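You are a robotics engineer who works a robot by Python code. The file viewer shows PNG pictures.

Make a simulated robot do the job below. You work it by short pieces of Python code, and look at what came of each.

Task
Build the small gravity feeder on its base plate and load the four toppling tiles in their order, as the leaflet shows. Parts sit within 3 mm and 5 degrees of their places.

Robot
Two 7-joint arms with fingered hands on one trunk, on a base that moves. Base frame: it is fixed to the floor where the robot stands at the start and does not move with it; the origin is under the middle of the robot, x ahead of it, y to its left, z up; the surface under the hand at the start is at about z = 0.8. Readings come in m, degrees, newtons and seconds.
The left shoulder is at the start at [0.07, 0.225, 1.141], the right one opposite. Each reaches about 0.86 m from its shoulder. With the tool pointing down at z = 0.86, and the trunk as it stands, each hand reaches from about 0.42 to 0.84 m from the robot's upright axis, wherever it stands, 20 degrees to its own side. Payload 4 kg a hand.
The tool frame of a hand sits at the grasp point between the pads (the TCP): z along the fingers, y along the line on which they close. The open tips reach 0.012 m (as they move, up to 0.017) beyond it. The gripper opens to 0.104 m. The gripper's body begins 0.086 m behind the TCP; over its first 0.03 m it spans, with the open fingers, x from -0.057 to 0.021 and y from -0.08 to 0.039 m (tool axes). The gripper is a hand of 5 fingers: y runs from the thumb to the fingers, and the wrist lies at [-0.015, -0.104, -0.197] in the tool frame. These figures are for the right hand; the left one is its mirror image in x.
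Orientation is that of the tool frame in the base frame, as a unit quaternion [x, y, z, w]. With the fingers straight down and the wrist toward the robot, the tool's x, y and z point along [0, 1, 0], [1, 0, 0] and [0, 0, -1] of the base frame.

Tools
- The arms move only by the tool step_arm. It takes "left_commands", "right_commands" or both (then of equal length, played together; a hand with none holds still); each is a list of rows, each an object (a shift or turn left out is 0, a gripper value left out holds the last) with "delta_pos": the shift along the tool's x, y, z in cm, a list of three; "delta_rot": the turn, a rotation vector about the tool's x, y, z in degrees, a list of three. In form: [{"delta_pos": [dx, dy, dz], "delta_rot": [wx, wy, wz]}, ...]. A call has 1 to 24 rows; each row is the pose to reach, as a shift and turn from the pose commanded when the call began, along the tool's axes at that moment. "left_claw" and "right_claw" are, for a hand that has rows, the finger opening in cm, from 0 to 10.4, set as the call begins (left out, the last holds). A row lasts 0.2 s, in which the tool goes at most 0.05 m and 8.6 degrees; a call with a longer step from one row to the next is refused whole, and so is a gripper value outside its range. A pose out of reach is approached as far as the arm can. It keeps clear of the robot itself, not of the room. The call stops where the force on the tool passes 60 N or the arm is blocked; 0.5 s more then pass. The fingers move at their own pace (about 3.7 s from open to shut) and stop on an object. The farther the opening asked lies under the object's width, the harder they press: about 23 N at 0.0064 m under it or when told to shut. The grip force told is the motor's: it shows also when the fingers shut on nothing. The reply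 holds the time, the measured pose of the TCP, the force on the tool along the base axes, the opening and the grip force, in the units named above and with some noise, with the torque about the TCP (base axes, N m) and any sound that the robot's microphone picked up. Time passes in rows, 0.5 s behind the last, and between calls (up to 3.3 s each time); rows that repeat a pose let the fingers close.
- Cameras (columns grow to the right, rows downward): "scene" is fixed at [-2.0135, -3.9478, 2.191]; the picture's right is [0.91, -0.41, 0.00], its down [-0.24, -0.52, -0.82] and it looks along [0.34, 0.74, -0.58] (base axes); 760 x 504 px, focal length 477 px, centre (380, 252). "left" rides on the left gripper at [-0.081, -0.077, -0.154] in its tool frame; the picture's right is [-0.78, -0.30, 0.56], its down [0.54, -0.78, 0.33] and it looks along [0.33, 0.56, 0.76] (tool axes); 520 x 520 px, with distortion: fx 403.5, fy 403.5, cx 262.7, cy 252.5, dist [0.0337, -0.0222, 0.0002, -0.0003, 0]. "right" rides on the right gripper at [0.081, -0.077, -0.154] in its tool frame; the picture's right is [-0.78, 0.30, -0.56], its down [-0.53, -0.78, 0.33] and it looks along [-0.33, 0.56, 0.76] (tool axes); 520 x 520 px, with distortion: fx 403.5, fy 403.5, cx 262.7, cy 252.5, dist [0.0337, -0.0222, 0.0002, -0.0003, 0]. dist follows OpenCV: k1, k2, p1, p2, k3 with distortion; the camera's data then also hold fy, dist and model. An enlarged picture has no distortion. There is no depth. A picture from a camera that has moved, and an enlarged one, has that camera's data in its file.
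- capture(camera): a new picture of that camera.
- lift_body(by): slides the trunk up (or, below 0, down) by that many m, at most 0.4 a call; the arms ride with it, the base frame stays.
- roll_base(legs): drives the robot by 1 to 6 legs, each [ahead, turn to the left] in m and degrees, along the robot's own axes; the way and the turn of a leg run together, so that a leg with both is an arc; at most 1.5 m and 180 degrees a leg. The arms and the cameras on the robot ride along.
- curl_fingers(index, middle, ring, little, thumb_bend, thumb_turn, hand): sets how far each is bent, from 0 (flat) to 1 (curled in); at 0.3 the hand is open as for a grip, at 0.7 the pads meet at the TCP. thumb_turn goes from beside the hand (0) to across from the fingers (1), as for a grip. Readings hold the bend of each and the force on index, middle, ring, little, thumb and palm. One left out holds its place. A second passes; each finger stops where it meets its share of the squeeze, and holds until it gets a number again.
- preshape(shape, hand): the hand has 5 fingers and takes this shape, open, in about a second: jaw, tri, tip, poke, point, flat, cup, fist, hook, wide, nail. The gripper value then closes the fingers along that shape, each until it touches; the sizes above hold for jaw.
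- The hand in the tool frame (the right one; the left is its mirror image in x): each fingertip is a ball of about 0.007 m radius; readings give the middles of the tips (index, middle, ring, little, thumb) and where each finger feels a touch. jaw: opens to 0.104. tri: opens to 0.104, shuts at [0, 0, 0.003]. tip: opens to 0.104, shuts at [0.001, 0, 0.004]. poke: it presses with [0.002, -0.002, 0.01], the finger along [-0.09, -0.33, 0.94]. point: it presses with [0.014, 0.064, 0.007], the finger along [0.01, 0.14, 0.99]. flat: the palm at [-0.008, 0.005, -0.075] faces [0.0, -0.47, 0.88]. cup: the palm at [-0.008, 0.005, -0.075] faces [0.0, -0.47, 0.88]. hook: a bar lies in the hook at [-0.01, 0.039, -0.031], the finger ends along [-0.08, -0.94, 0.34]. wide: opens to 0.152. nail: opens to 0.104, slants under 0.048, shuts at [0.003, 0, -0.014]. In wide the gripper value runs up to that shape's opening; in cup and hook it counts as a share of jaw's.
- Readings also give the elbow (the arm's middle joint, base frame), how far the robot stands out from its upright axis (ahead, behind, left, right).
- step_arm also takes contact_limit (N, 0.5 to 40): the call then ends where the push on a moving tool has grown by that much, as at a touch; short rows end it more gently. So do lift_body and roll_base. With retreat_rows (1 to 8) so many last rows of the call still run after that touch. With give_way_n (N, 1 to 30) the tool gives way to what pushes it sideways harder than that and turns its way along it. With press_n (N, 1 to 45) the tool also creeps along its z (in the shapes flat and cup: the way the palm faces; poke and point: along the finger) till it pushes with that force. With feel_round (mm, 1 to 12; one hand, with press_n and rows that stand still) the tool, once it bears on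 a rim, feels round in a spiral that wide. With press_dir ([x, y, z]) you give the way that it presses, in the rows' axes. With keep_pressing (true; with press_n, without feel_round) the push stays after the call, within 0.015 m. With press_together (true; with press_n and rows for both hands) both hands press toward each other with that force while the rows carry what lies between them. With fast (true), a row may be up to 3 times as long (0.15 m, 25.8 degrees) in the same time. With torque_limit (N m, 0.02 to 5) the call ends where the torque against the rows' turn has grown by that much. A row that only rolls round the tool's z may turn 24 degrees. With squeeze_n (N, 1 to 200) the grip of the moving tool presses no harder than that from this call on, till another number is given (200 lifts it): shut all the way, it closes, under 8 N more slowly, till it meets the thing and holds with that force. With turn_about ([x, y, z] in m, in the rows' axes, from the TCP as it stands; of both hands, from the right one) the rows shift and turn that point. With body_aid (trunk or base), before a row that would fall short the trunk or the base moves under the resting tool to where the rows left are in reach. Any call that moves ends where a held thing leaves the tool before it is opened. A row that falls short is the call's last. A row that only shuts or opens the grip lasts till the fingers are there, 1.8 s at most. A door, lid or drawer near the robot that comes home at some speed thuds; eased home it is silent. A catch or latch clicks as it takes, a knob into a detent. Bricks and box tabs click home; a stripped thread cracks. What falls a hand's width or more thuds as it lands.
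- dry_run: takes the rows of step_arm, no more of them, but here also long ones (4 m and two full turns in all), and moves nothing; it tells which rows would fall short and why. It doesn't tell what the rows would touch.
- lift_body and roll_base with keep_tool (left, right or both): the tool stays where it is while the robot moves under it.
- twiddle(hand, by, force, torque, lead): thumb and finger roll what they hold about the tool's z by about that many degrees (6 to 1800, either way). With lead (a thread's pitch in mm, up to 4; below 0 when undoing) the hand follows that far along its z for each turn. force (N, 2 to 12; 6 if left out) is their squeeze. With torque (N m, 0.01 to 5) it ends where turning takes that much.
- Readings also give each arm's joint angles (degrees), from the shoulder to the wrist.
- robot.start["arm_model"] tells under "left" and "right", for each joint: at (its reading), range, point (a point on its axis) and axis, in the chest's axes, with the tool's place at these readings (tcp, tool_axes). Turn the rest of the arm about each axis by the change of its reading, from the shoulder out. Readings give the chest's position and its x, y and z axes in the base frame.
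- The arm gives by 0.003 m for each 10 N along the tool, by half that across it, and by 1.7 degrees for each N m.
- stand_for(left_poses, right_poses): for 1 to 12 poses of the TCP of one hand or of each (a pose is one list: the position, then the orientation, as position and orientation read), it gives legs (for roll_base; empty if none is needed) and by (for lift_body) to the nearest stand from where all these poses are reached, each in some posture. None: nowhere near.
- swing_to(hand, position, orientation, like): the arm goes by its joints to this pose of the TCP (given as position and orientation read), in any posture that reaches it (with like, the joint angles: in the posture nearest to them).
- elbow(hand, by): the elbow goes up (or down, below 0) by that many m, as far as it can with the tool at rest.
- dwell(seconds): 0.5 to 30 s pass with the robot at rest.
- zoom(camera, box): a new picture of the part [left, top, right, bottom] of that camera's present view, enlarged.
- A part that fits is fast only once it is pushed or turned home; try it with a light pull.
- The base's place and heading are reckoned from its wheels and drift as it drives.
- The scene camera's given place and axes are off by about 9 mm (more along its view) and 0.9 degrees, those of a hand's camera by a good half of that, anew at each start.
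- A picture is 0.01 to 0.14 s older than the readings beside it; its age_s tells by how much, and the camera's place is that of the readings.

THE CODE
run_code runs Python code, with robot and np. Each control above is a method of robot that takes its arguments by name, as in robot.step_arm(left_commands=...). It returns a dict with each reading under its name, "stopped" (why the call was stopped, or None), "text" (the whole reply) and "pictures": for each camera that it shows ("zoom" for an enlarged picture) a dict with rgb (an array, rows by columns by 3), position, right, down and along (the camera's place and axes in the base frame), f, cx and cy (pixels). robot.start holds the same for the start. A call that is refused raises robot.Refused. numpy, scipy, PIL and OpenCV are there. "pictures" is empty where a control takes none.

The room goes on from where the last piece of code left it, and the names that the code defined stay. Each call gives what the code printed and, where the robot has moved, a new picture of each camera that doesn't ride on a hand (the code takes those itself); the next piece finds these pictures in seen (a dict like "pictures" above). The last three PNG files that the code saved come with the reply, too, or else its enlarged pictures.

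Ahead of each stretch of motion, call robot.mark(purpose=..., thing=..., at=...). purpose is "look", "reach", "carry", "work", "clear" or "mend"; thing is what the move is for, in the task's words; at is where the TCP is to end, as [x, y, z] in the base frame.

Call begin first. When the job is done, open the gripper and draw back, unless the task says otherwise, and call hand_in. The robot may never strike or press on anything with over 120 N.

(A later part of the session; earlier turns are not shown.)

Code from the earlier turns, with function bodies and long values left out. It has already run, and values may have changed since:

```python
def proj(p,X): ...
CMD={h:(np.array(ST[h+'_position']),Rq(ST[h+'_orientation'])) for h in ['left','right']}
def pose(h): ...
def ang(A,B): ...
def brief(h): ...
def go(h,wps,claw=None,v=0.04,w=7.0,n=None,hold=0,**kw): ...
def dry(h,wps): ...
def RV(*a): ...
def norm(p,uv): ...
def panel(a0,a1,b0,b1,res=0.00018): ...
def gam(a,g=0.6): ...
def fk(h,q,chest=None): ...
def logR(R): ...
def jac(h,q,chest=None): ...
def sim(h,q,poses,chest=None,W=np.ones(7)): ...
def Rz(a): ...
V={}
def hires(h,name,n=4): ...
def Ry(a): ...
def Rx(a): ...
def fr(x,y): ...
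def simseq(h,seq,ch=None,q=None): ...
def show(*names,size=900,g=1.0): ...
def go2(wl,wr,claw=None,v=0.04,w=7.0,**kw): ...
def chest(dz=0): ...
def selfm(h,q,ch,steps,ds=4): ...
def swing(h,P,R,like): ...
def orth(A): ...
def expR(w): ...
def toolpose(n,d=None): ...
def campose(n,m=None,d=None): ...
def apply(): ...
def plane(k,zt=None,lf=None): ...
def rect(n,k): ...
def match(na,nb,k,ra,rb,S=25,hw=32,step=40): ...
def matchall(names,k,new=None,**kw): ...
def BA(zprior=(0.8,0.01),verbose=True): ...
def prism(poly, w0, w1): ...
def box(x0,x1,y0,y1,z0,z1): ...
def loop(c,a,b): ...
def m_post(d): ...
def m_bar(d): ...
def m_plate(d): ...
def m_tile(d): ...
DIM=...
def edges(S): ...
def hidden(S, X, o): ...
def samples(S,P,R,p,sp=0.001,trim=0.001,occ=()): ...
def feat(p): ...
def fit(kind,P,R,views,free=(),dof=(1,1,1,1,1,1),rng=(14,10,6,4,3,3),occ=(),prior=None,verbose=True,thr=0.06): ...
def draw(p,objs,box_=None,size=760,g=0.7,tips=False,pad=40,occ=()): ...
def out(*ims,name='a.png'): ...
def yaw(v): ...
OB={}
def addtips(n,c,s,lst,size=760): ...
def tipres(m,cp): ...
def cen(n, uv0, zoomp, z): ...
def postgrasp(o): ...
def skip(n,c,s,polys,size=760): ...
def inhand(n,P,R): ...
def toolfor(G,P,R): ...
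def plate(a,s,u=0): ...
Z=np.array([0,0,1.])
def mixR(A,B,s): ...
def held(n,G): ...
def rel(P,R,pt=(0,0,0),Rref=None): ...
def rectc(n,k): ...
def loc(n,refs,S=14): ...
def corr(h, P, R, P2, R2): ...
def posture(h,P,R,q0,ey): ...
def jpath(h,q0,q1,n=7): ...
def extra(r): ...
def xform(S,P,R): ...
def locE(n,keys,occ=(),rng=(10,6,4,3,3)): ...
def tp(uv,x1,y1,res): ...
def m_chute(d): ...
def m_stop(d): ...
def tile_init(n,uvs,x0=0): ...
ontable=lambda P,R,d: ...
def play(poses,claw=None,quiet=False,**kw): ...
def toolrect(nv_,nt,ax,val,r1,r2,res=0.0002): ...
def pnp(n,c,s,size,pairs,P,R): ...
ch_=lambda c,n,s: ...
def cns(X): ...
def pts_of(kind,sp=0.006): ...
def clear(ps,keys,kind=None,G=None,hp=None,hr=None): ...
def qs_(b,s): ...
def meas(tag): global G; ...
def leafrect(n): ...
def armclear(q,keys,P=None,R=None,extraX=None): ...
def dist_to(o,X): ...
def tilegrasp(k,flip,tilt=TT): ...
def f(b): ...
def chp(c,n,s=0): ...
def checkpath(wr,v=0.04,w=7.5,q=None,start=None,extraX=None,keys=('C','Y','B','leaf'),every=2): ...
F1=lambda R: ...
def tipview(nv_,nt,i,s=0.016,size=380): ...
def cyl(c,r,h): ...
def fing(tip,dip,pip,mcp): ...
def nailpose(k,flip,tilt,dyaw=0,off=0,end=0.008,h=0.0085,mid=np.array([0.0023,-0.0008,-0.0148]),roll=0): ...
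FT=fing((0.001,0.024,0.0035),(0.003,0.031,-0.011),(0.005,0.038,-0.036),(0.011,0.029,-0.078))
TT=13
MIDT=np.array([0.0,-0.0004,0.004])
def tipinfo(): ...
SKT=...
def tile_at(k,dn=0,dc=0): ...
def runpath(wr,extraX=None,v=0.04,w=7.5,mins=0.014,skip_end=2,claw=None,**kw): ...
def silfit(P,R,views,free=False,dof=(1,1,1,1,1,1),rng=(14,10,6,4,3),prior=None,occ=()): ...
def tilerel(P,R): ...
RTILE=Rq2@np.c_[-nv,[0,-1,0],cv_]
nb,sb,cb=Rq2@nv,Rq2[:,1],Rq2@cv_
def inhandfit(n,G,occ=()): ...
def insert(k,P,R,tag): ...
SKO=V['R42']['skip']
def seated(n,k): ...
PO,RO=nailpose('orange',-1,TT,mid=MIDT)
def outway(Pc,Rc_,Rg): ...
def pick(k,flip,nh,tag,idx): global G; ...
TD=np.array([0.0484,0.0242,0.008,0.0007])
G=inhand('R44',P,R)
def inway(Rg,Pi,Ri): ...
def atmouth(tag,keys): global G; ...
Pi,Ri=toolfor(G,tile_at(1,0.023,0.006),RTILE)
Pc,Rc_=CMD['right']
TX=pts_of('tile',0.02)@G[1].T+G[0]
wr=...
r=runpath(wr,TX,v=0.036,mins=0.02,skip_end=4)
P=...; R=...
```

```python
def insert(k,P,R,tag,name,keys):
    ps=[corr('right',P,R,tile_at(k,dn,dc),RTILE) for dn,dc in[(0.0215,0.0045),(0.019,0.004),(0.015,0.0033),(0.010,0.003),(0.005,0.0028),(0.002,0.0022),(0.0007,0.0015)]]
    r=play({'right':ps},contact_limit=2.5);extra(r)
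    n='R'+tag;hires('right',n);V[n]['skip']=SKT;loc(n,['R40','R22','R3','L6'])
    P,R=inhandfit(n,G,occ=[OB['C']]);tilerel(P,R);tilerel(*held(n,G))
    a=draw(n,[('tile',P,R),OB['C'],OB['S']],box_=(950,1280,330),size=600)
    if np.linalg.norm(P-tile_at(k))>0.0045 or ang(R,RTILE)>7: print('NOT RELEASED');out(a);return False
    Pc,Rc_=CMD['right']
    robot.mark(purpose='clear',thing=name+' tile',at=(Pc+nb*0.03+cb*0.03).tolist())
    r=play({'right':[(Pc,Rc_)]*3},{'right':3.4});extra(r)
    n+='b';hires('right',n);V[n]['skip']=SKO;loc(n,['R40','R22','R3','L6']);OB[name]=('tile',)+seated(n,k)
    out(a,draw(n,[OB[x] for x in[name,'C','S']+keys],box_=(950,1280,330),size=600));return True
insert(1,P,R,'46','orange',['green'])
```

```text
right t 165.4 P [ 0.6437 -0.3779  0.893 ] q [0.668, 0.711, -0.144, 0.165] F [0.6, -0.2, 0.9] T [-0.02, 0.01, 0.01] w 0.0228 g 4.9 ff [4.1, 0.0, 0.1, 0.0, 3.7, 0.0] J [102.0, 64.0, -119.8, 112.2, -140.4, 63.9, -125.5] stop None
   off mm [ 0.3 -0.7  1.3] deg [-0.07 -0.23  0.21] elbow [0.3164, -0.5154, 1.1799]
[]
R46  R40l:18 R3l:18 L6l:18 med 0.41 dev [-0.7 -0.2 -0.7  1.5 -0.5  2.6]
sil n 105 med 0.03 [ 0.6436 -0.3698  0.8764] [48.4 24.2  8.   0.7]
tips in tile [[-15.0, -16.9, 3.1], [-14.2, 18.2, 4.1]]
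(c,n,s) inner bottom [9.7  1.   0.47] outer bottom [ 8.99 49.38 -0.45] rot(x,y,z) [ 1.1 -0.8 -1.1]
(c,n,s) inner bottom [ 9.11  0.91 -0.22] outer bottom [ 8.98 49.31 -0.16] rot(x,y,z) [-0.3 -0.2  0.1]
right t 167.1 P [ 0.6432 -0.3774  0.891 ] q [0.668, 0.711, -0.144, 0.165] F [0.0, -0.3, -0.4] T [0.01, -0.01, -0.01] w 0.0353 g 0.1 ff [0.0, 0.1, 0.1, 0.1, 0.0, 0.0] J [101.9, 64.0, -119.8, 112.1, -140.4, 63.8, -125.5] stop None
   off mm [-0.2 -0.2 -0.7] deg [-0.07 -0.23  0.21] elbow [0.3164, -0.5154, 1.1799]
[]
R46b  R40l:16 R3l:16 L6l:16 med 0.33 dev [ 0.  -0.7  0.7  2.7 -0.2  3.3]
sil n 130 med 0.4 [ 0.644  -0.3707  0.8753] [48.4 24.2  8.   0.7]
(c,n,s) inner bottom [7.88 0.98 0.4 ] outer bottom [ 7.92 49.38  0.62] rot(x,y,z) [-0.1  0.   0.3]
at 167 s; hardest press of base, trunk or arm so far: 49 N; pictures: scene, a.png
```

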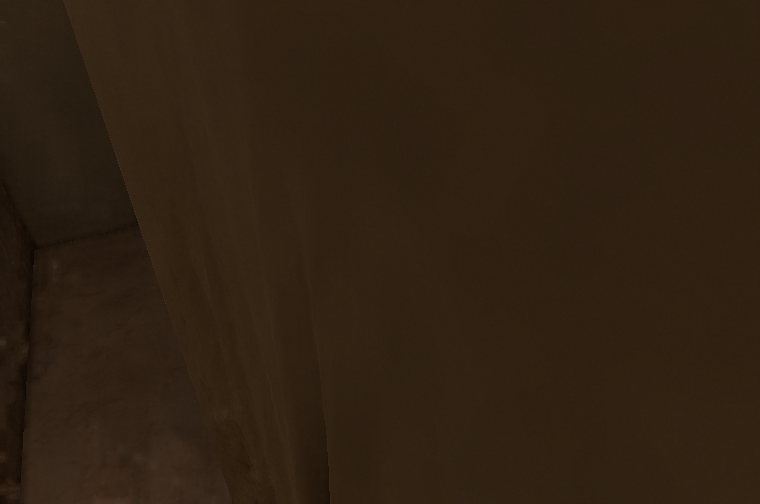

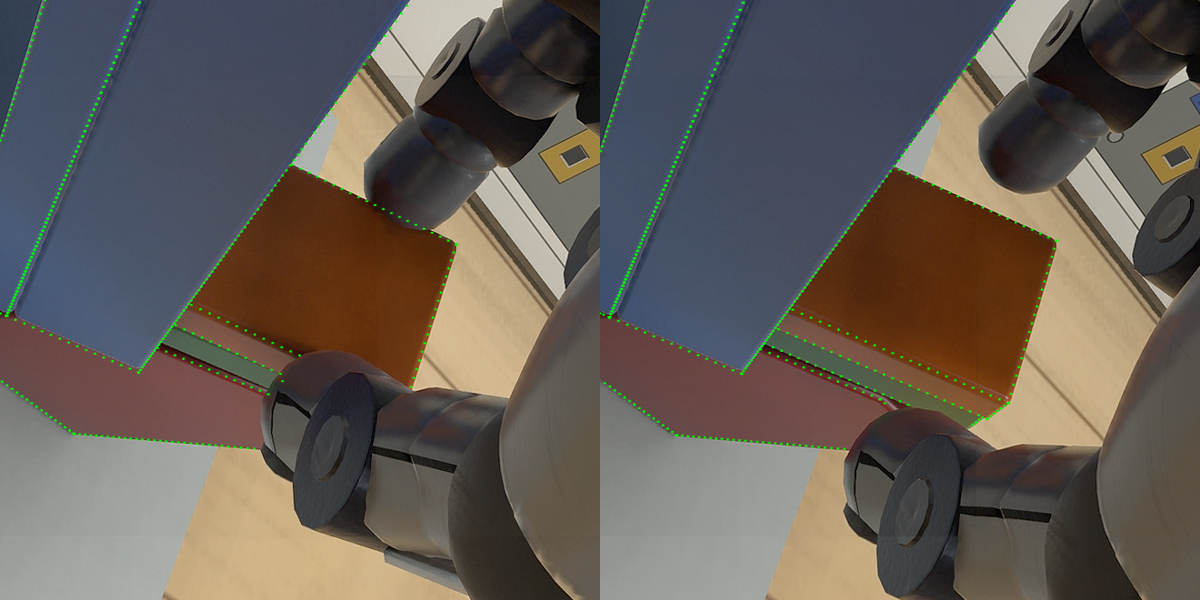

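```python
PW,RW=nailpose('white',-1,TT,mid=MIDT);print(PW,yaw(RW[:,1]),dist_to(OB['plate'],FT@RW.T+PW).min())
Pc,Rc_=CMD['right']
robot.mark(purpose='reach',thing='white tile',at=PW.tolist())
wr=outway(Pc,Rc_,RW)+[(np.array([0.505,-0.31,0.89]),mixR(Rc_,RW,0.7)),(PW+[-0.002,-0.012,0.04],RW),(PW+Z*0.018,RW)]
r=runpath(wr,mins=0.018)
if r:
    hires('right','R47');loc('R47',['R5','R19','L18','R26'])
    P,R,_=silfit(*OB['white'][1:],['R47','R19'],dof=(1,1,1,0,0,1));OB['white']=('tile',P,R);print(yaw(R[:,0]))
    out(draw('R47',[OB['white']],box_=(1040,1250,500),tips=True,size=600))
```

```text
[ 0.5063 -0.2322  0.8129] 16.222143414732507 0.009377425622015309
11 clear [22. 39. 44. 43. 34. 34. 25. 26. 23. 22. 21.] 
 qmin [  95.   64. -126.  112. -139.   33. -137.] qmax [ 110.   89. -118.  134. -125.   67. -115.] err 0.0
right t 169.7 P [ 0.5052 -0.2324  0.83  ] q [0.597, 0.795, 0.067, -0.091] F [-0.2, 0.8, 0.1] T [0.02, 0.0, -0.02] w 0.0356 g 0.0 ff [0.0, 0.0, 0.0, 0.0, 0.0, 0.1] J [89.9, 77.2, -120.2, 129.4, -137.4, 33.5, -117.3] stop None
   off mm [-1.1 -0.2 -0.9] deg [-0.06  0.11 -0.02] elbow [0.2506, -0.5442, 1.1445]
[]
R47  R5t:51 R19t:73 L18t:50 R26t:15 med 0.49 dev [ 0.2 -0.6  0.2  1.4 -2.7  0. ]
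sil n 394 med 0.02 [ 0.5007 -0.2156  0.8058] [48.4 24.2  8.   0.7]
-73.78517273175318
at 170 s; hardest press of base, trunk or arm so far: 49 N; pictures: scene, a.png
```

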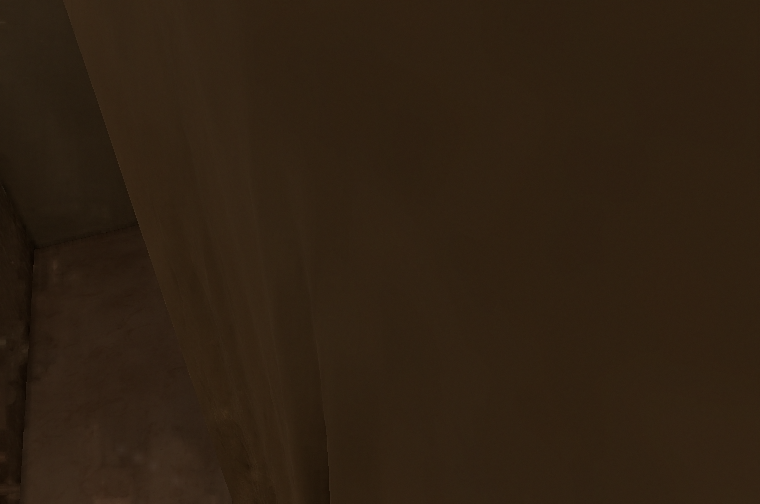

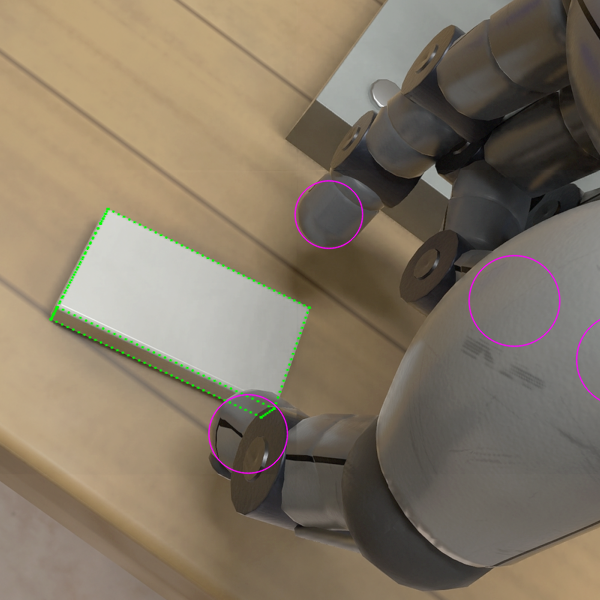

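```python
OB['white']=('tile',np.array([0.5011,-0.2157,0.8046]),OB['white'][2])
pick('white',-1,'R47','48',2)
```

```text
right t 171.8 P [ 0.5079 -0.2311  0.8125] q [0.597, 0.795, 0.068, -0.09] F [-0.6, 0.5, 2.6] T [-0.04, 0.05, 0.02] w 0.035 g 0.1 ff [0.0, 0.0, 0.0, 0.0, 2.1, 0.1] J [86.3, 75.4, -119.8, 127.6, -142.3, 32.0, -113.6] stop stopped in row 7 (right hand): the force on the tool changed by as much as was asked; the commanded pose now lies on the row's line, as far along as the tool got
   off mm [0. 0. 0.] deg [0. 0. 0.] elbow [0.2619, -0.5402, 1.1396]
tips [array([ 0.5313, -0.2231,  0.8092]), array([ 0.4837, -0.2372,  0.8095])] [[0.0004, 0.0247, 0.0035], [0.0002, -0.0249, 0.0031]] touch [None, None, None, None, [-0.0059, -0.0275, 0.011]]
right t 173.6 P [ 0.5075 -0.2312  0.8121] q [0.597, 0.795, 0.068, -0.09] F [-0.5, -0.7, 2.7] T [-0.02, 0.08, 0.02] w 0.0216 g 5.3 ff [4.9, 0.0, 0.1, 0.0, 6.7, 0.0] J [86.2, 75.4, -119.8, 127.6, -142.5, 31.9, -113.5] stop None
   off mm [0. 0. 0.] deg [0. 0. 0.] elbow [0.2619, -0.5402, 1.1396]
[]
tips [array([ 0.5232, -0.2258,  0.8078]), array([ 0.49  , -0.2356,  0.8087])] [[-0.0002, 0.0166, 0.0044], [-0.0001, -0.018, 0.0035]] touch [[-0.0006, 0.0128, 0.0036], None, None, None, [-0.0025, -0.0141, 0.0057]]
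right t 175.1 P [ 0.506  -0.2311  0.8465] q [0.597, 0.795, 0.068, -0.09] F [-0.4, -0.6, -0.1] T [0.04, 0.03, 0.0] w 0.0223 g 3.1 ff [2.7, 0.0, 0.1, 0.0, 2.5, 0.0] J [91.2, 78.1, -118.4, 130.9, -133.5, 35.6, -119.9] stop None
   off mm [-0.9 -0.5  0.4] deg [-0.04 -0.05 -0.03] elbow [0.2433, -0.5446, 1.1476]
[]
tips [array([ 0.5229, -0.2237,  0.8429]), array([ 0.4885, -0.2355,  0.8431])] [[0.0015, 0.0183, 0.004], [-0.0001, -0.018, 0.0035]] touch [[0.0, 0.0128, 0.0044], None, None, None, [0.0001, -0.0118, 0.0038]]
sil n 212 med 0.01 [ 0.501  -0.2159  0.839 ] [48.4 24.2  8.   0.7]
tips in tile [[-14.7, -18.2, 3.2], [-14.8, 18.1, 2.9]]
[-0.208  -0.1708 -0.8547] [ 1.1455 -3.6673 -2.1986]
at 175 s; hardest press of base, trunk or arm so far: 49 N; pictures: scene, a.png
```

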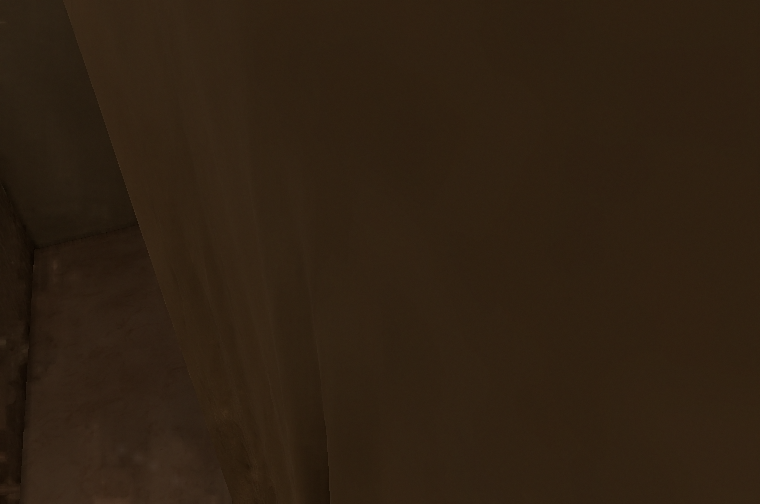

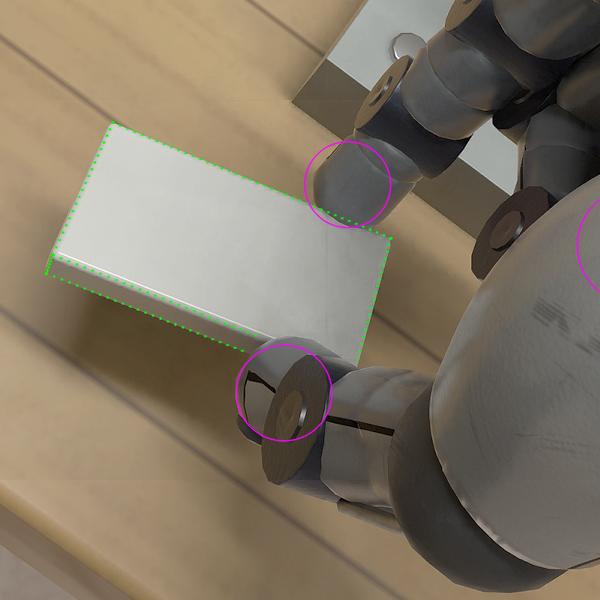

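```python
Pi,Ri=toolfor(G,tile_at(2,0.023,0.007),RTILE);Pc,Rc_=CMD['right'];TX=pts_of('tile',0.02)@G[1].T+G[0]
wr=[(Pc+[-0.004,-0.03,0.022],Rc_),(np.array([0.505,-0.325,0.895]),mixR(Rc_,Ri,0.35))]+inway(Rc_,Pi,Ri)
r=runpath(wr,TX,v=0.03,mins=0.019,skip_end=4,squeeze_n=6.5)
if r: P,R=atmouth('49',['green','orange'])
```

```text
13 clear [21. 24. 27. 29. 36. 45. 40. 55. 40. 19. 16.  8.  5.] 
 qmin [  92.   67. -119.  113. -138.   36. -140.] qmax [ 105.   91. -112.  133. -122.   66. -122.] err 0.0
right t 178.1 P [ 0.6444 -0.3884  0.9158] q [0.675, 0.71, -0.125, 0.158] F [-0.5, -0.8, 0.3] T [0.01, -0.01, -0.03] w 0.0226 g 2.7 ff [2.6, 0.0, 0.0, 0.0, 2.5, 0.0] J [100.7, 67.8, -113.4, 112.5, -137.5, 64.3, -130.3] stop None
   off mm [-0.3 -1.8 -0.1] deg [ 0.15 -0.07  0.15] elbow [0.2997, -0.5247, 1.1768]
[]
tips [array([ 0.6629, -0.3885,  0.9128]), array([ 0.6266, -0.3909,  0.912 ])] [[0.0004, 0.0183, 0.0038], [-0.0001, -0.018, 0.0035]] touch [[-0.0001, 0.0137, 0.0044], None, None, None, [0.0, -0.0117, 0.0039]]
R49  R40l:43 R22l:17 R3l:48 L6l:44 med 0.48 dev [ 0.2  0.5  0.4 -1.9  0.4  0.4]
sil n 211 med 0.06 [ 0.6444 -0.3787  0.9009] [48.4 24.2  8.   0.7]
tips in tile [[-15.5, -18.2, 3.0], [-15.7, 18.1, 2.3]]
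(c,n,s) inner bottom [22.77 23.59  0.86] outer bottom [21.97 71.96 -0.58] rot(x,y,z) [ 0.7 -1.  -1.7]
at 178 s; hardest press of base, trunk or arm so far: 49 N; pictures: scene, a.png
```

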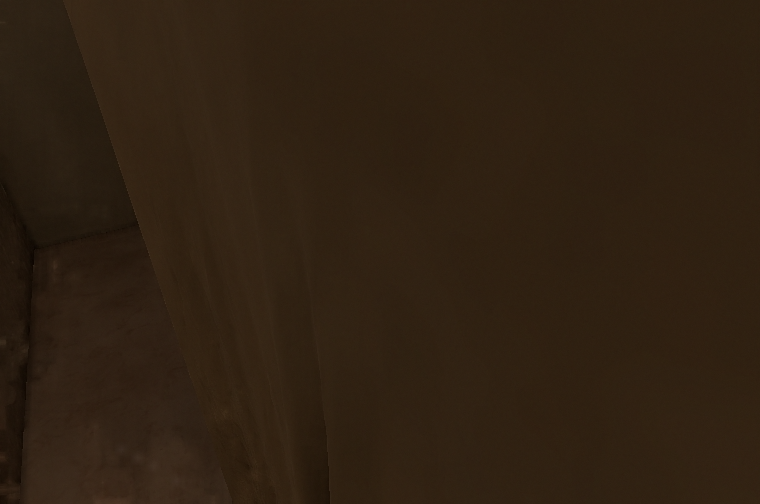

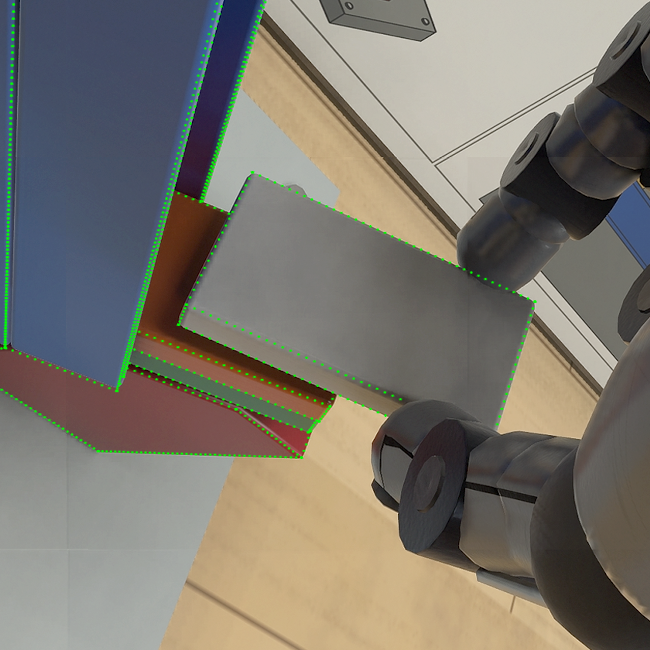

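```python
ok=insert(2,P,R,'50','white',['green','orange'])
print(ok)
```

```text
right t 179.8 P [ 0.6438 -0.3721  0.898 ] q [0.662, 0.719, -0.134, 0.164] F [0.3, 0.0, 1.5] T [0.03, 0.02, 0.0] w 0.0227 g 3.3 ff [2.6, 0.0, 0.0, 0.1, 2.9, 0.0] J [98.1, 65.4, -114.0, 112.8, -140.4, 64.3, -128.2] stop None
   off mm [0.1 0.1 1.1] deg [-0.14  0.01  0.07] elbow [0.3136, -0.5203, 1.1716]
[]
R50  R40l:22 R3l:24 L6l:26 med 0.58 dev [-0.1 -0.7  0.7 -0.5  0.5  3.4]
sil n 107 med 0.04 [ 0.6436 -0.3649  0.8828] [48.4 24.2  8.   0.7]
tips in tile [[-15.2, -17.8, 3.8], [-14.9, 18.5, 4.2]]
(c,n,s) inner bottom [17.89  1.29  0.23] outer bottom [16.77 49.67  1.  ] rot(x,y,z) [-1.7 -1.3  0.9]
(c,n,s) inner bottom [18.16  0.96  0.08] outer bottom [18.33 49.36  0.19] rot(x,y,z) [0.  0.2 0.1]
right t 181.5 P [ 0.6438 -0.3723  0.8977] q [0.661, 0.72, -0.133, 0.164] F [0.3, -0.7, 0.2] T [-0.02, 0.03, -0.03] w 0.0339 g 0.1 ff [0.0, 0.0, 0.0, 0.0, 0.0, 0.0] J [98.1, 65.4, -114.0, 112.8, -140.4, 64.3, -128.2] stop None
   off mm [ 0.1 -0.1  0.8] deg [-0.06 -0.04  0.25] elbow [0.3113, -0.5188, 1.17]
[]
R50b  R40l:22 R3l:24 L6l:27 med 0.59 dev [ 0.2 -0.5 -0.2 -1.2  0.6 -0.4]
sil n 134 med 0.44 [ 0.6442 -0.3655  0.8816] [48.4 24.2  8.   0.7]
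(c,n,s) inner bottom [16.04  1.08  0.94] outer bottom [16.09 49.48  1.26] rot(x,y,z) [-0.1  0.1  0.4]
True
at 182 s; hardest press of base, trunk or arm so far: 49 N; pictures: scene, a.png
```

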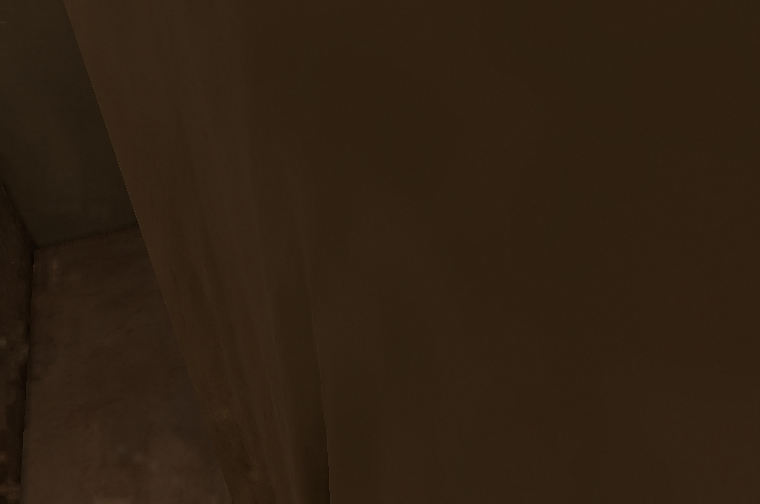

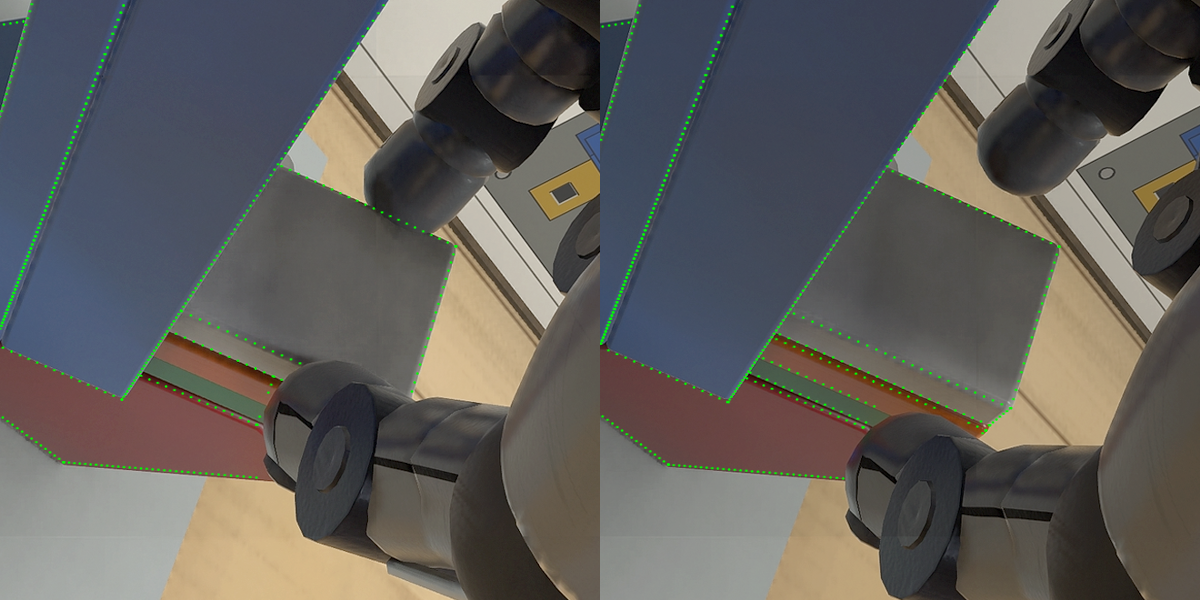

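```python
PU,RU=nailpose('purple',1,TT,mid=MIDT); Pc,Rc_=CMD['right']
robot.mark(purpose='reach',thing='purple tile',at=PU.tolist())
wr=outway(Pc,Rc_,RU)+[(np.array([0.498,-0.31,0.89]),mixR(Rc_,RU,0.5)),(np.array([0.498,-0.19,0.875]),mixR(Rc_,RU,0.75)),(PU+[-0.005,-0.01,0.045],RU),(PU+Z*0.018,RU)]
r=runpath(wr,mins=0.018)
if r is not None:
    hires('right','R51');loc('R51',['R5','R19','L18','L9']); P,R,_=silfit(*OB['purple'][1:],['R51','R19'],dof=(1,1,1,0,0,1)); print(OB['purple'][1],P)
    out(draw('R51',[('tile',P,R)]))
```

```text
16 clear [22. 40. 42. 49. 51. 44. 41. 43. 43. 43. 44. 40. 46. 63. 63. 57.] 
 qmin [  79.   21. -114.  113. -146.   65. -132.] qmax [ 103.   78. -104.  141. -121.  115.   -4.] err 0.0
right t 185.1 P [ 0.5306 -0.1172  0.8305] q [0.986, 0.121, 0.113, -0.013] F [-0.5, 0.1, -1.2] T [-0.01, 0.01, 0.0] w 0.0336 g 0.1 ff [0.1, 0.0, 0.0, 0.0, 0.0, 0.0] J [93.4, 15.8, -120.6, 115.4, -112.7, 99.0, 3.6] stop None
   off mm [-2.2 -1.2 -0.4] deg [-0.08 -0.09  0.03] elbow [0.4814, -0.2986, 1.1688]
[]
R51  R5t:31 R19t:24 L18t:28 med 0.35 dev [ 1.4  1.1  0.2 -0.6  0.1 -0.1]
sil n 363 med 0.49 [ 0.549  -0.1116  0.805 ] [48.4 24.2  8.   0.7]
[ 0.5491 -0.1116  0.8048] [ 0.549  -0.1116  0.805 ]
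at 185 s; hardest press of base, trunk or arm so far: 49 N; pictures: scene, a.png
```

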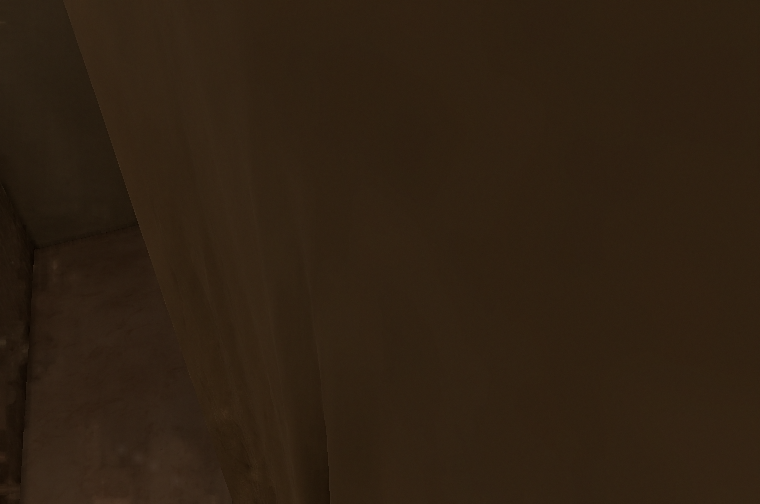

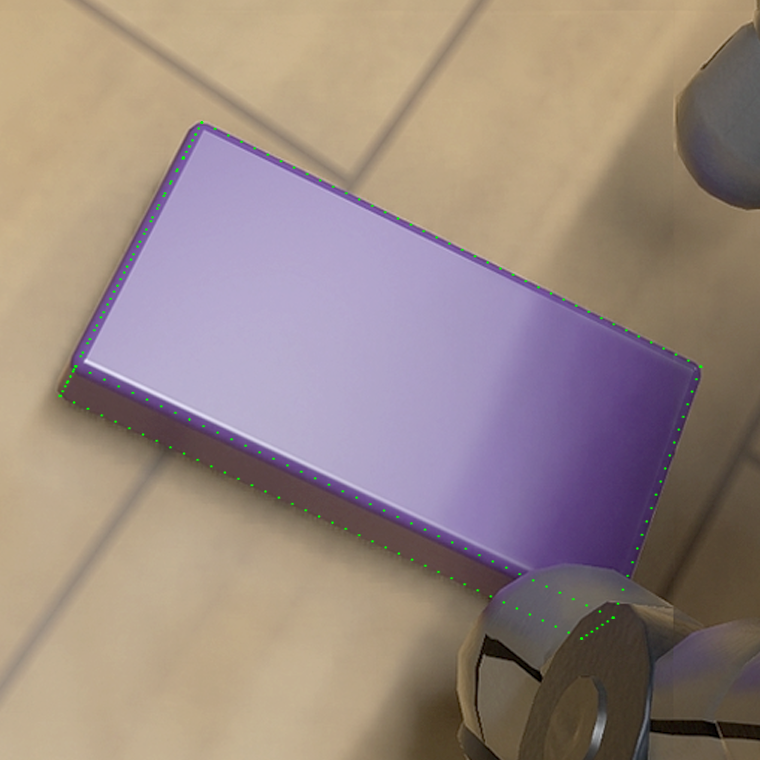

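```python
OB['purple']=('tile',P,R)
c=robot.capture(camera='right')
print(c['text'][:1200])
print(CMD['right'][0])
```

```text
taken
[ 0.5328 -0.116   0.8309]
at 185 s; hardest press of base, trunk or arm so far: 49 N; pictures: none, as the robot has not moved
```

```python
print(toolpose('R51')[0])
hires('right','R51b');loc('R51b',['R5','R19','L18','L9']); print(toolpose('R51b')[0])
P,R,_=silfit(*OB['purple'][1:],['R51b','R19'],dof=(1,1,1,0,0,1)); print(P)
Pq_,Rg=nailpose('purple',1,TT,mid=MIDT,end=0.0085);print(Pq_, CMD['right'][0]+(Pq_-toolpose('R51b')[0]))
pc=c['pictures']['right']; print(np.array(pc['position'])-(CMD['right'][0]+CMD['right'][1]@np.array([0.081,-0.077,-0.154])))
```

```text
[ 0.532  -0.1161  0.8307]
R51b  R5t:30 R19t:24 L18t:28 med 0.33 dev [ 1.4  1.1  0.2 -0.6  0.1 -0.1]
[ 0.532  -0.1161  0.8307]
sil n 363 med 0.5 [ 0.549  -0.1116  0.805 ] [48.4 24.2  8.   0.7]
[ 0.549  -0.1116  0.805 ]
[ 0.5332 -0.1159  0.8129] [ 0.534  -0.1158  0.813 ]
[ 0.0001 -0.0002 -0.0005]
at 185 s; hardest press of base, trunk or arm so far: 49 N; pictures: 1675_zoom.png, 1676_zoom.png, 1677_zoom.png
```

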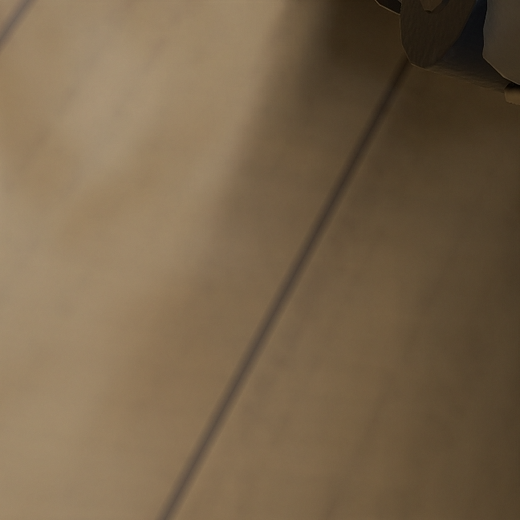

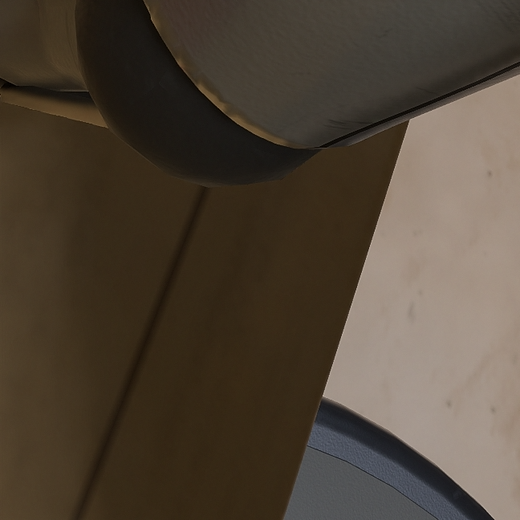

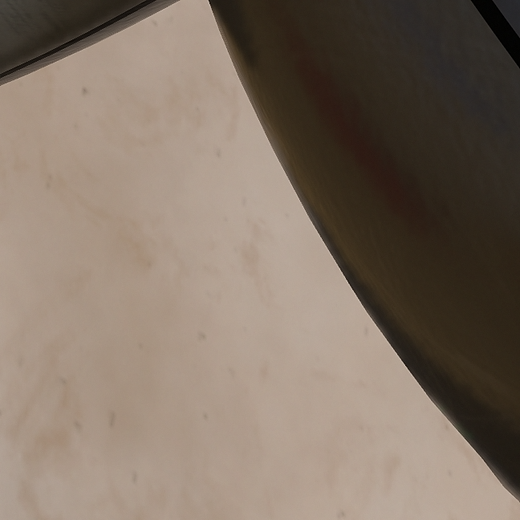

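```python
print(pick('purple',1,'R51b','52',3))
```

```text
right t 187.2 P [ 0.5337 -0.1167  0.8126] q [0.986, 0.121, 0.112, -0.014] F [0.1, -0.1, -0.3] T [0.03, 0.01, -0.01] w 0.0346 g 0.1 ff [0.0, 0.1, 0.0, 0.0, 0.4, 0.1] J [91.5, 15.3, -122.0, 113.5, -114.8, 97.7, 3.6] stop stopped in row 7 (right hand): the force on the tool changed by as much as was asked; the commanded pose now lies on the row's line, as far along as the tool got
   off mm [0. 0. 0.] deg [0. 0. 0.] elbow [0.4836, -0.3003, 1.159]
tips [array([ 0.5407, -0.1393,  0.8082]), array([ 0.5281, -0.092 ,  0.8094])] [[0.0003, 0.0236, 0.0046], [-0.0002, -0.0253, 0.0032]] touch [None, None, None, None, [-0.0059, -0.0271, 0.0108]]
right t 189.3 P [ 0.5336 -0.1168  0.8126] q [0.986, 0.121, 0.113, -0.014] F [-0.3, 0.1, 3.5] T [0.07, 0.02, 0.02] w 0.0186 g 5.4 ff [4.9, 0.0, 0.1, 0.0, 7.6, 0.0] J [91.5, 15.3, -121.9, 113.5, -114.8, 97.7, 3.6] stop None
   off mm [0. 0. 0.] deg [0. 0. 0.] elbow [0.4836, -0.3003, 1.159]
[]
tips [array([ 0.5381, -0.1324,  0.8076]), array([ 0.5302, -0.0981,  0.81  ])] [[-0.0005, 0.0162, 0.005], [0.0006, -0.019, 0.0028]] touch [[-0.0008, 0.0112, 0.0042], None, None, None, [-0.0019, -0.0157, 0.0059]]
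right t 190.9 P [ 0.5344 -0.116   0.8471] q [0.986, 0.121, 0.112, -0.014] F [0.1, -0.2, 0.0] T [0.01, 0.0, 0.02] w 0.0185 g 5.0 ff [4.6, 0.0, 0.0, 0.0, 4.4, 0.1] J [95.2, 16.6, -119.1, 116.3, -111.2, 99.9, 2.5] stop None
   off mm [ 0.4 -0.2  0.5] deg [0.02 0.04 0.04] elbow [0.4811, -0.3038, 1.1778]
[]
tips [array([ 0.5405, -0.1306,  0.8428]), array([ 0.531 , -0.0973,  0.8445])] [[0.0014, 0.0157, 0.0047], [0.0006, -0.019, 0.0028]] touch [[0.0003, 0.0107, 0.0037], None, None, None, [0.0004, -0.0138, 0.005]]
sil n 199 med 0.44 [ 0.549  -0.1116  0.8411] [48.4 24.2  8.   0.7]
tips in tile [[-13.2, -14.5, 7.4], [-13.8, 18.2, -4.4]]
[-0.6955 -0.3362 -2.1406] [22.1431 -2.2158  4.3495]
True
at 191 s; hardest press of base, trunk or arm so far: 49 N; pictures: scene, a.png
```

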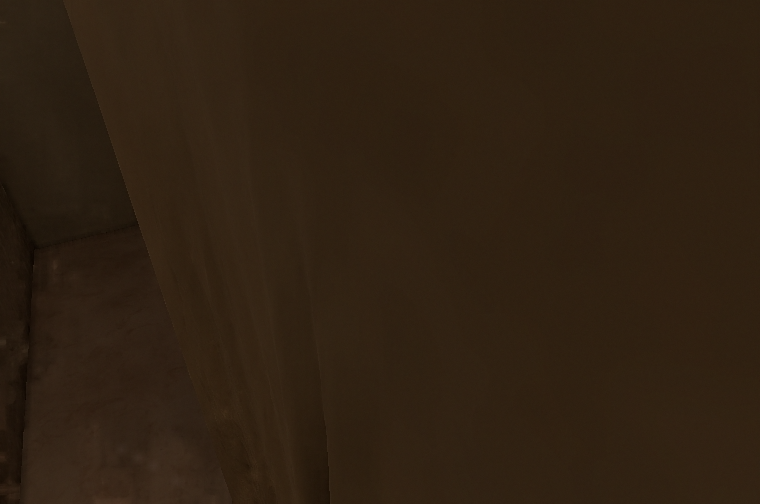

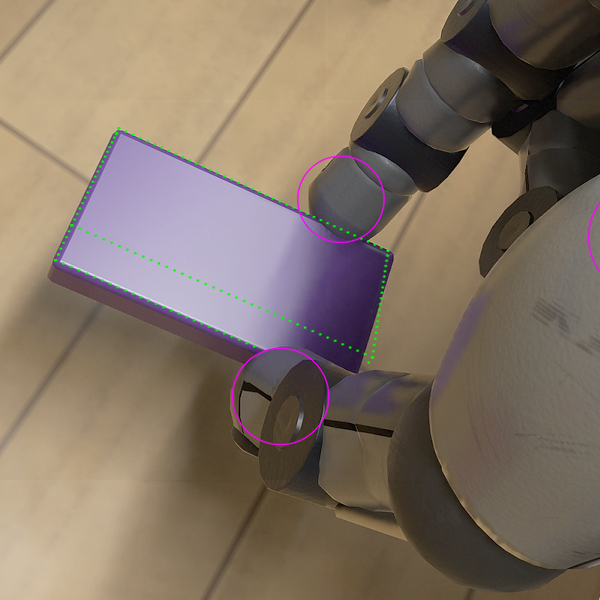

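```python
out(draw('R52',[],box_=(900,1250,300),size=1200))
```

```text
at 191 s; hardest press of base, trunk or arm so far: 49 N; pictures: a.png
```

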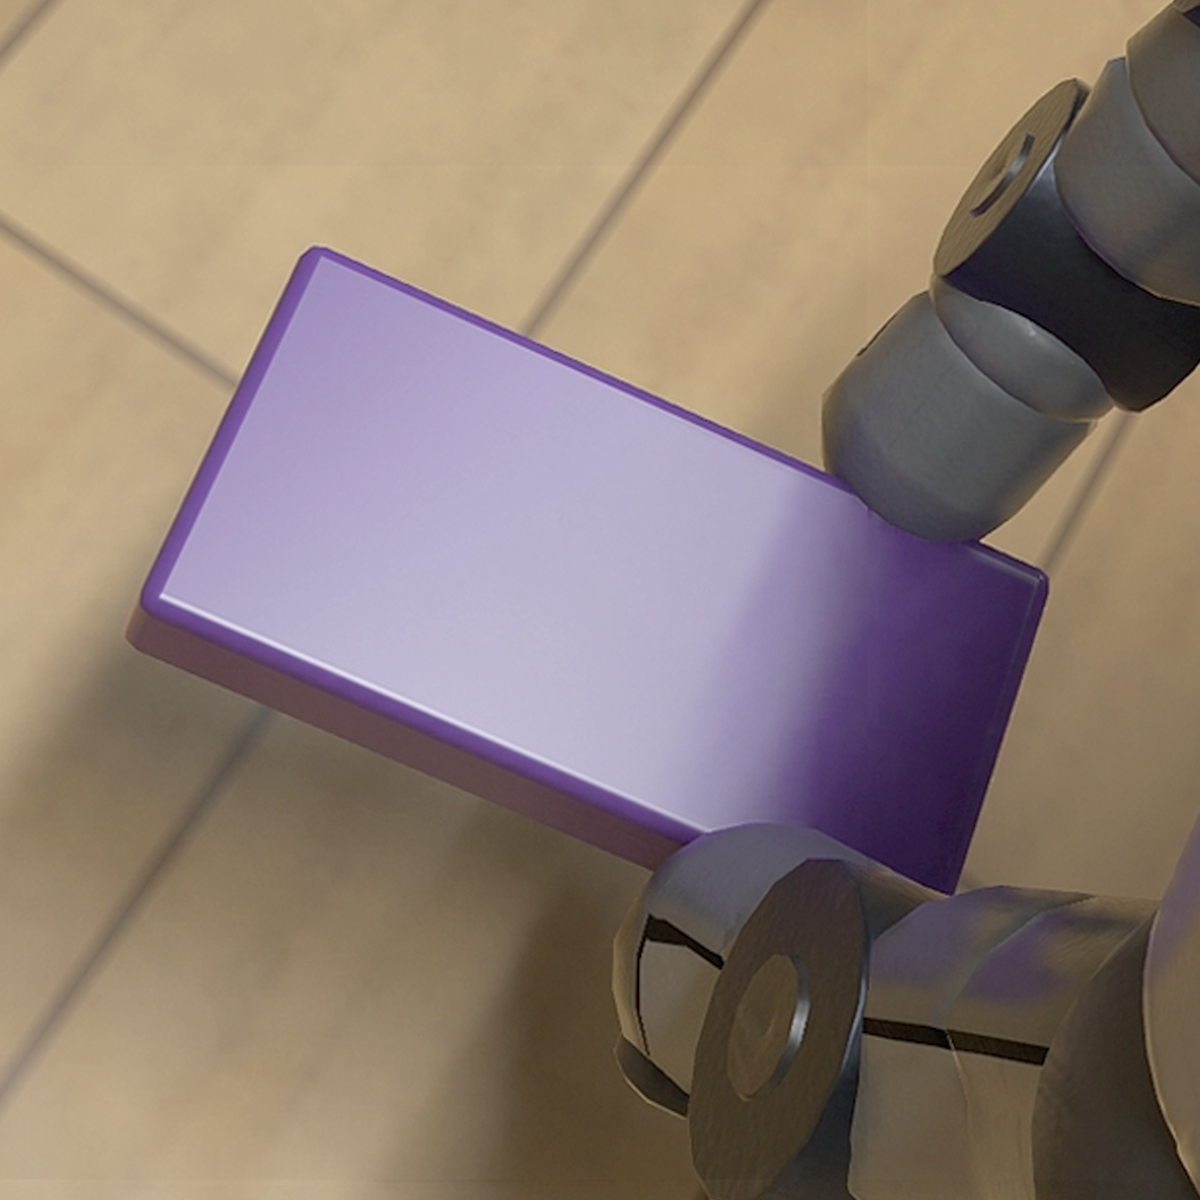

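```python
Pq_,Rg=nailpose('purple',1,TT,mid=MIDT,end=0.0085)
G0=(Rg.T@(OB['purple'][1]-Pq_),Rg.T@OB['purple'][2])
from scipy.optimize import least_squares
p=V['R52']
# hand-picked corners of the top face's flat part, and the bottom corner
def tocol(u): return np.array(u)/2+[600,950]
P0,R0=held('R52',G0)
hx,hy,hz=TD[:3]/2;b=TD[3]
cand=np.array([[sx*(hx-b),sy*(hy-b),hz] for sx in(1,-1) for sy in (1,-1)])
print((proj(p,cand@R0.T+P0)-[600,950])*2)
X=np.array([[hx-b,-(hy-b),hz],[hx-b,hy-b,hz],[-(hx-b),-(hy-b),hz],[hx-b/2,hy-b/2,-hz+b]])
Uo=tocol([[322,257],[160,597],[1038,580],[129,643]])
Pt,Rt=toolpose('R52');tp_=V['R52']['tips'][[0,4]]@Rt.T+Pt
def res(x):
    P=P0+x[:3];R=expR(x[3:])@R0;q=(tp_-P)@R
    return np.r_[(proj(p,X@R.T+P)-Uo).ravel(),q[:,1].mean()/0.0003,(q[0,2]-hz)/0.001,(q[1,2]-hz-0.0004)/0.001]
s=least_squares(res,np.zeros(6),x_scale=[1e-3]*3+[1e-2]*3);print(s.fun.round(1),s.x[:3]*1e3,np.degrees(s.x[3:]))
P1,R1=P0+s.x[:3],expR(s.x[3:])@R0
def inhandfit(n,G,occ=(),rng=(8,6,4,3)):
    Pt,Rt=toolpose(n);tp_=V[n]['tips'][[0,4]]@Rt.T+Pt
    def pr(P,R):
        q=(tp_-P)@R;return [(q[:,1].mean())/0.0002,(q[0,2]-TD[2]/2)/0.0004,(q[1,2]-TD[2]/2-0.0004)/0.0004]
    P,R,_=silfit(*held(n,G),[n],prior=pr,occ=occ,rng=rng);print('tips in tile',((tp_-P)@R*1e3).round(1).tolist());return P,R
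P,R=inhandfit('R52',inhand('R52',P1,R1));G=inhand('R52',P,R)
print((G[0]-G0[0])*1e3,np.degrees(logR(G[1]@G0[1].T)))
out(draw('R52',[('tile',P,R)],box_=(900,1250,300),size=900,tips=True))
```

```text
[[ 150.3644  543.7017]
 [ 319.8034  211.1832]
 [ 911.5019  905.3476]
 [1024.8805  561.8901]]
[-1.3 -0.5  0.2 -0.2  0.4  0.7  0.6  0.1  0.3 -0.3  0.8] [-1.875   1.1209 -0.263 ] [-0.1362  1.4196  1.5302]
sil n 205 med 0.05 [ 0.5486 -0.1104  0.8396] [48.4 24.2  8.   0.7]
tips in tile [[-13.2, -17.5, 2.6], [-13.8, 17.2, 4.3]]
[-1.1396 -1.6273 -0.7157] [ 0.1242 -2.4869 -1.0635]
at 191 s; hardest press of base, trunk or arm so far: 49 N; pictures: a.png
```

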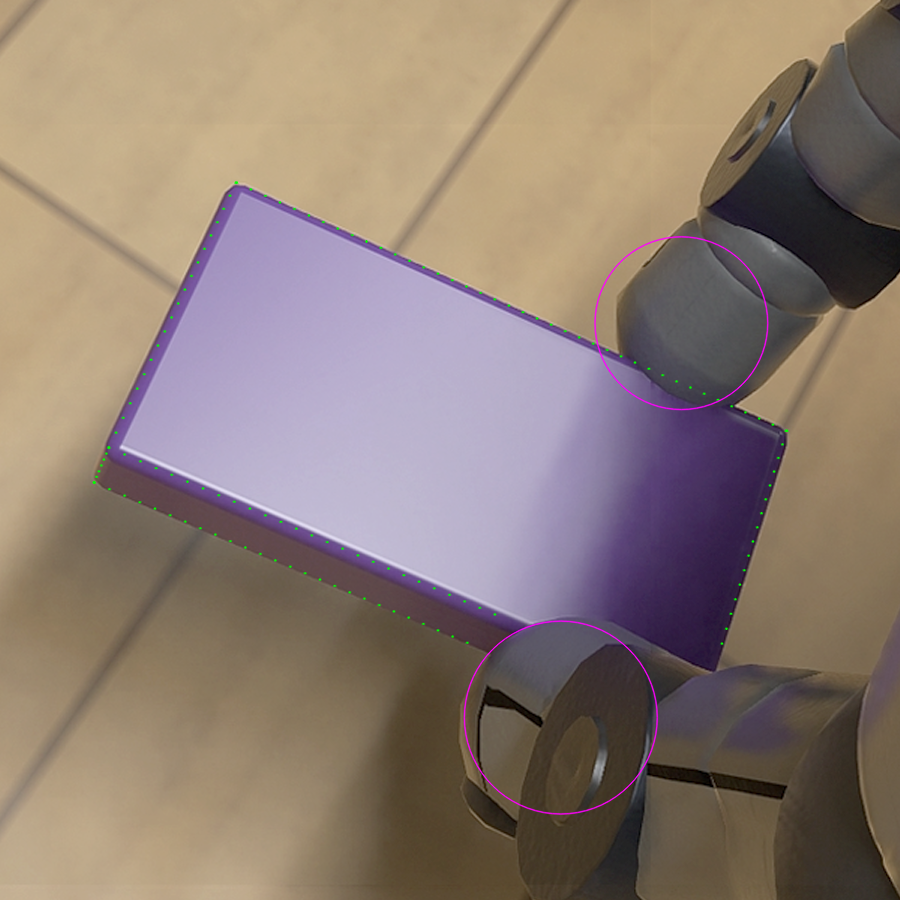

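```python
Pi,Ri=toolfor(G,tile_at(3,0.023,0.007),RTILE);Pc,Rc_=CMD['right'];TX=pts_of('tile',0.02)@G[1].T+G[0]
robot.mark(purpose='carry',thing='purple tile',at=toolfor(G,tile_at(3),RTILE)[0].tolist())
wr=[(Pc+[-0.015,-0.02,0.025],Rc_),(np.array([0.498,-0.19,0.875]),mixR(Rc_,Ri,0.25)),(np.array([0.498,-0.315,0.89]),mixR(Rc_,Ri,0.5))]+inway(Rc_,Pi,Ri)
r=runpath(wr,TX,v=0.036,mins=0.019,skip_end=4)
if r is not None: P,R=atmouth('53',['green','orange','white'])
print(DIM[OB['C'][0]])
```

```text
17 clear [73. 60. 45. 41. 44. 44. 43. 43. 46. 44. 47. 52. 43. 22. 16.  9.  5.] 
 qmin [  96.   17. -147.  112. -142.   55. -120.] qmax [ 133.   74. -118.  140. -109.  101.    3.] err 0.0
right t 194.9 P [ 0.6451 -0.38    0.921 ] q [0.669, 0.712, -0.144, 0.159] F [-0.2, -0.1, -0.7] T [0.03, 0.01, -0.01] w 0.0184 g 4.5 ff [5.0, 0.0, 0.1, 0.0, 4.7, 0.1] J [107.6, 64.3, -121.4, 112.2, -135.2, 64.4, -128.7] stop None
   off mm [-1.   0.3 -0.6] deg [-0.26  0.12 -0.11] elbow [0.3132, -0.5164, 1.1992]
[]
tips [array([ 0.6611, -0.3809,  0.9173]), array([ 0.6269, -0.3816,  0.9181])] [[-0.0001, 0.0159, 0.0043], [0.0008, -0.0183, 0.0027]] touch [[-0.0003, 0.0109, 0.0036], None, None, None, [0.0, -0.0133, 0.0048]]
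R53  R40l:52 R22l:15 R3l:46 L6l:43 med 0.52 dev [ 0.5 -0.9  0.2  0.3 -0.8 -0.1]
sil n 208 med 0.03 [ 0.6437 -0.3732  0.906 ] [48.4 24.2  8.   0.7]
tips in tile [[-14.7, -17.4, 2.7], [-14.2, 16.8, 4.3]]
(c,n,s) inner bottom [30.27 22.56  0.44] outer bottom [29.44 70.95 -0.56] rot(x,y,z) [ 0.6 -1.  -1.2]
{'al': np.float64(0.08723657317000279), 'oa': np.float64(0.01756625294095952), 'ou': np.float64(0.029537461392067883), 'w': np.float64(0.031469396681820125), 'wi': 0.0265, 'f': np.float64(0.019219847147625202), 'g': np.float64(0.01124641270440704), 'L': np.float64(0.21987761664632824), 't': np.float64(0.007320774207583738), 'r': np.float64(0.018281542865759892), 'c': 0.092, 'u': 0.12, 'l1': np.float64(0.01498989489670594), 'l2': np.float64(0.014905467828856588)}
at 195 s; hardest press of base, trunk or arm so far: 49 N; pictures: scene, a.png
```

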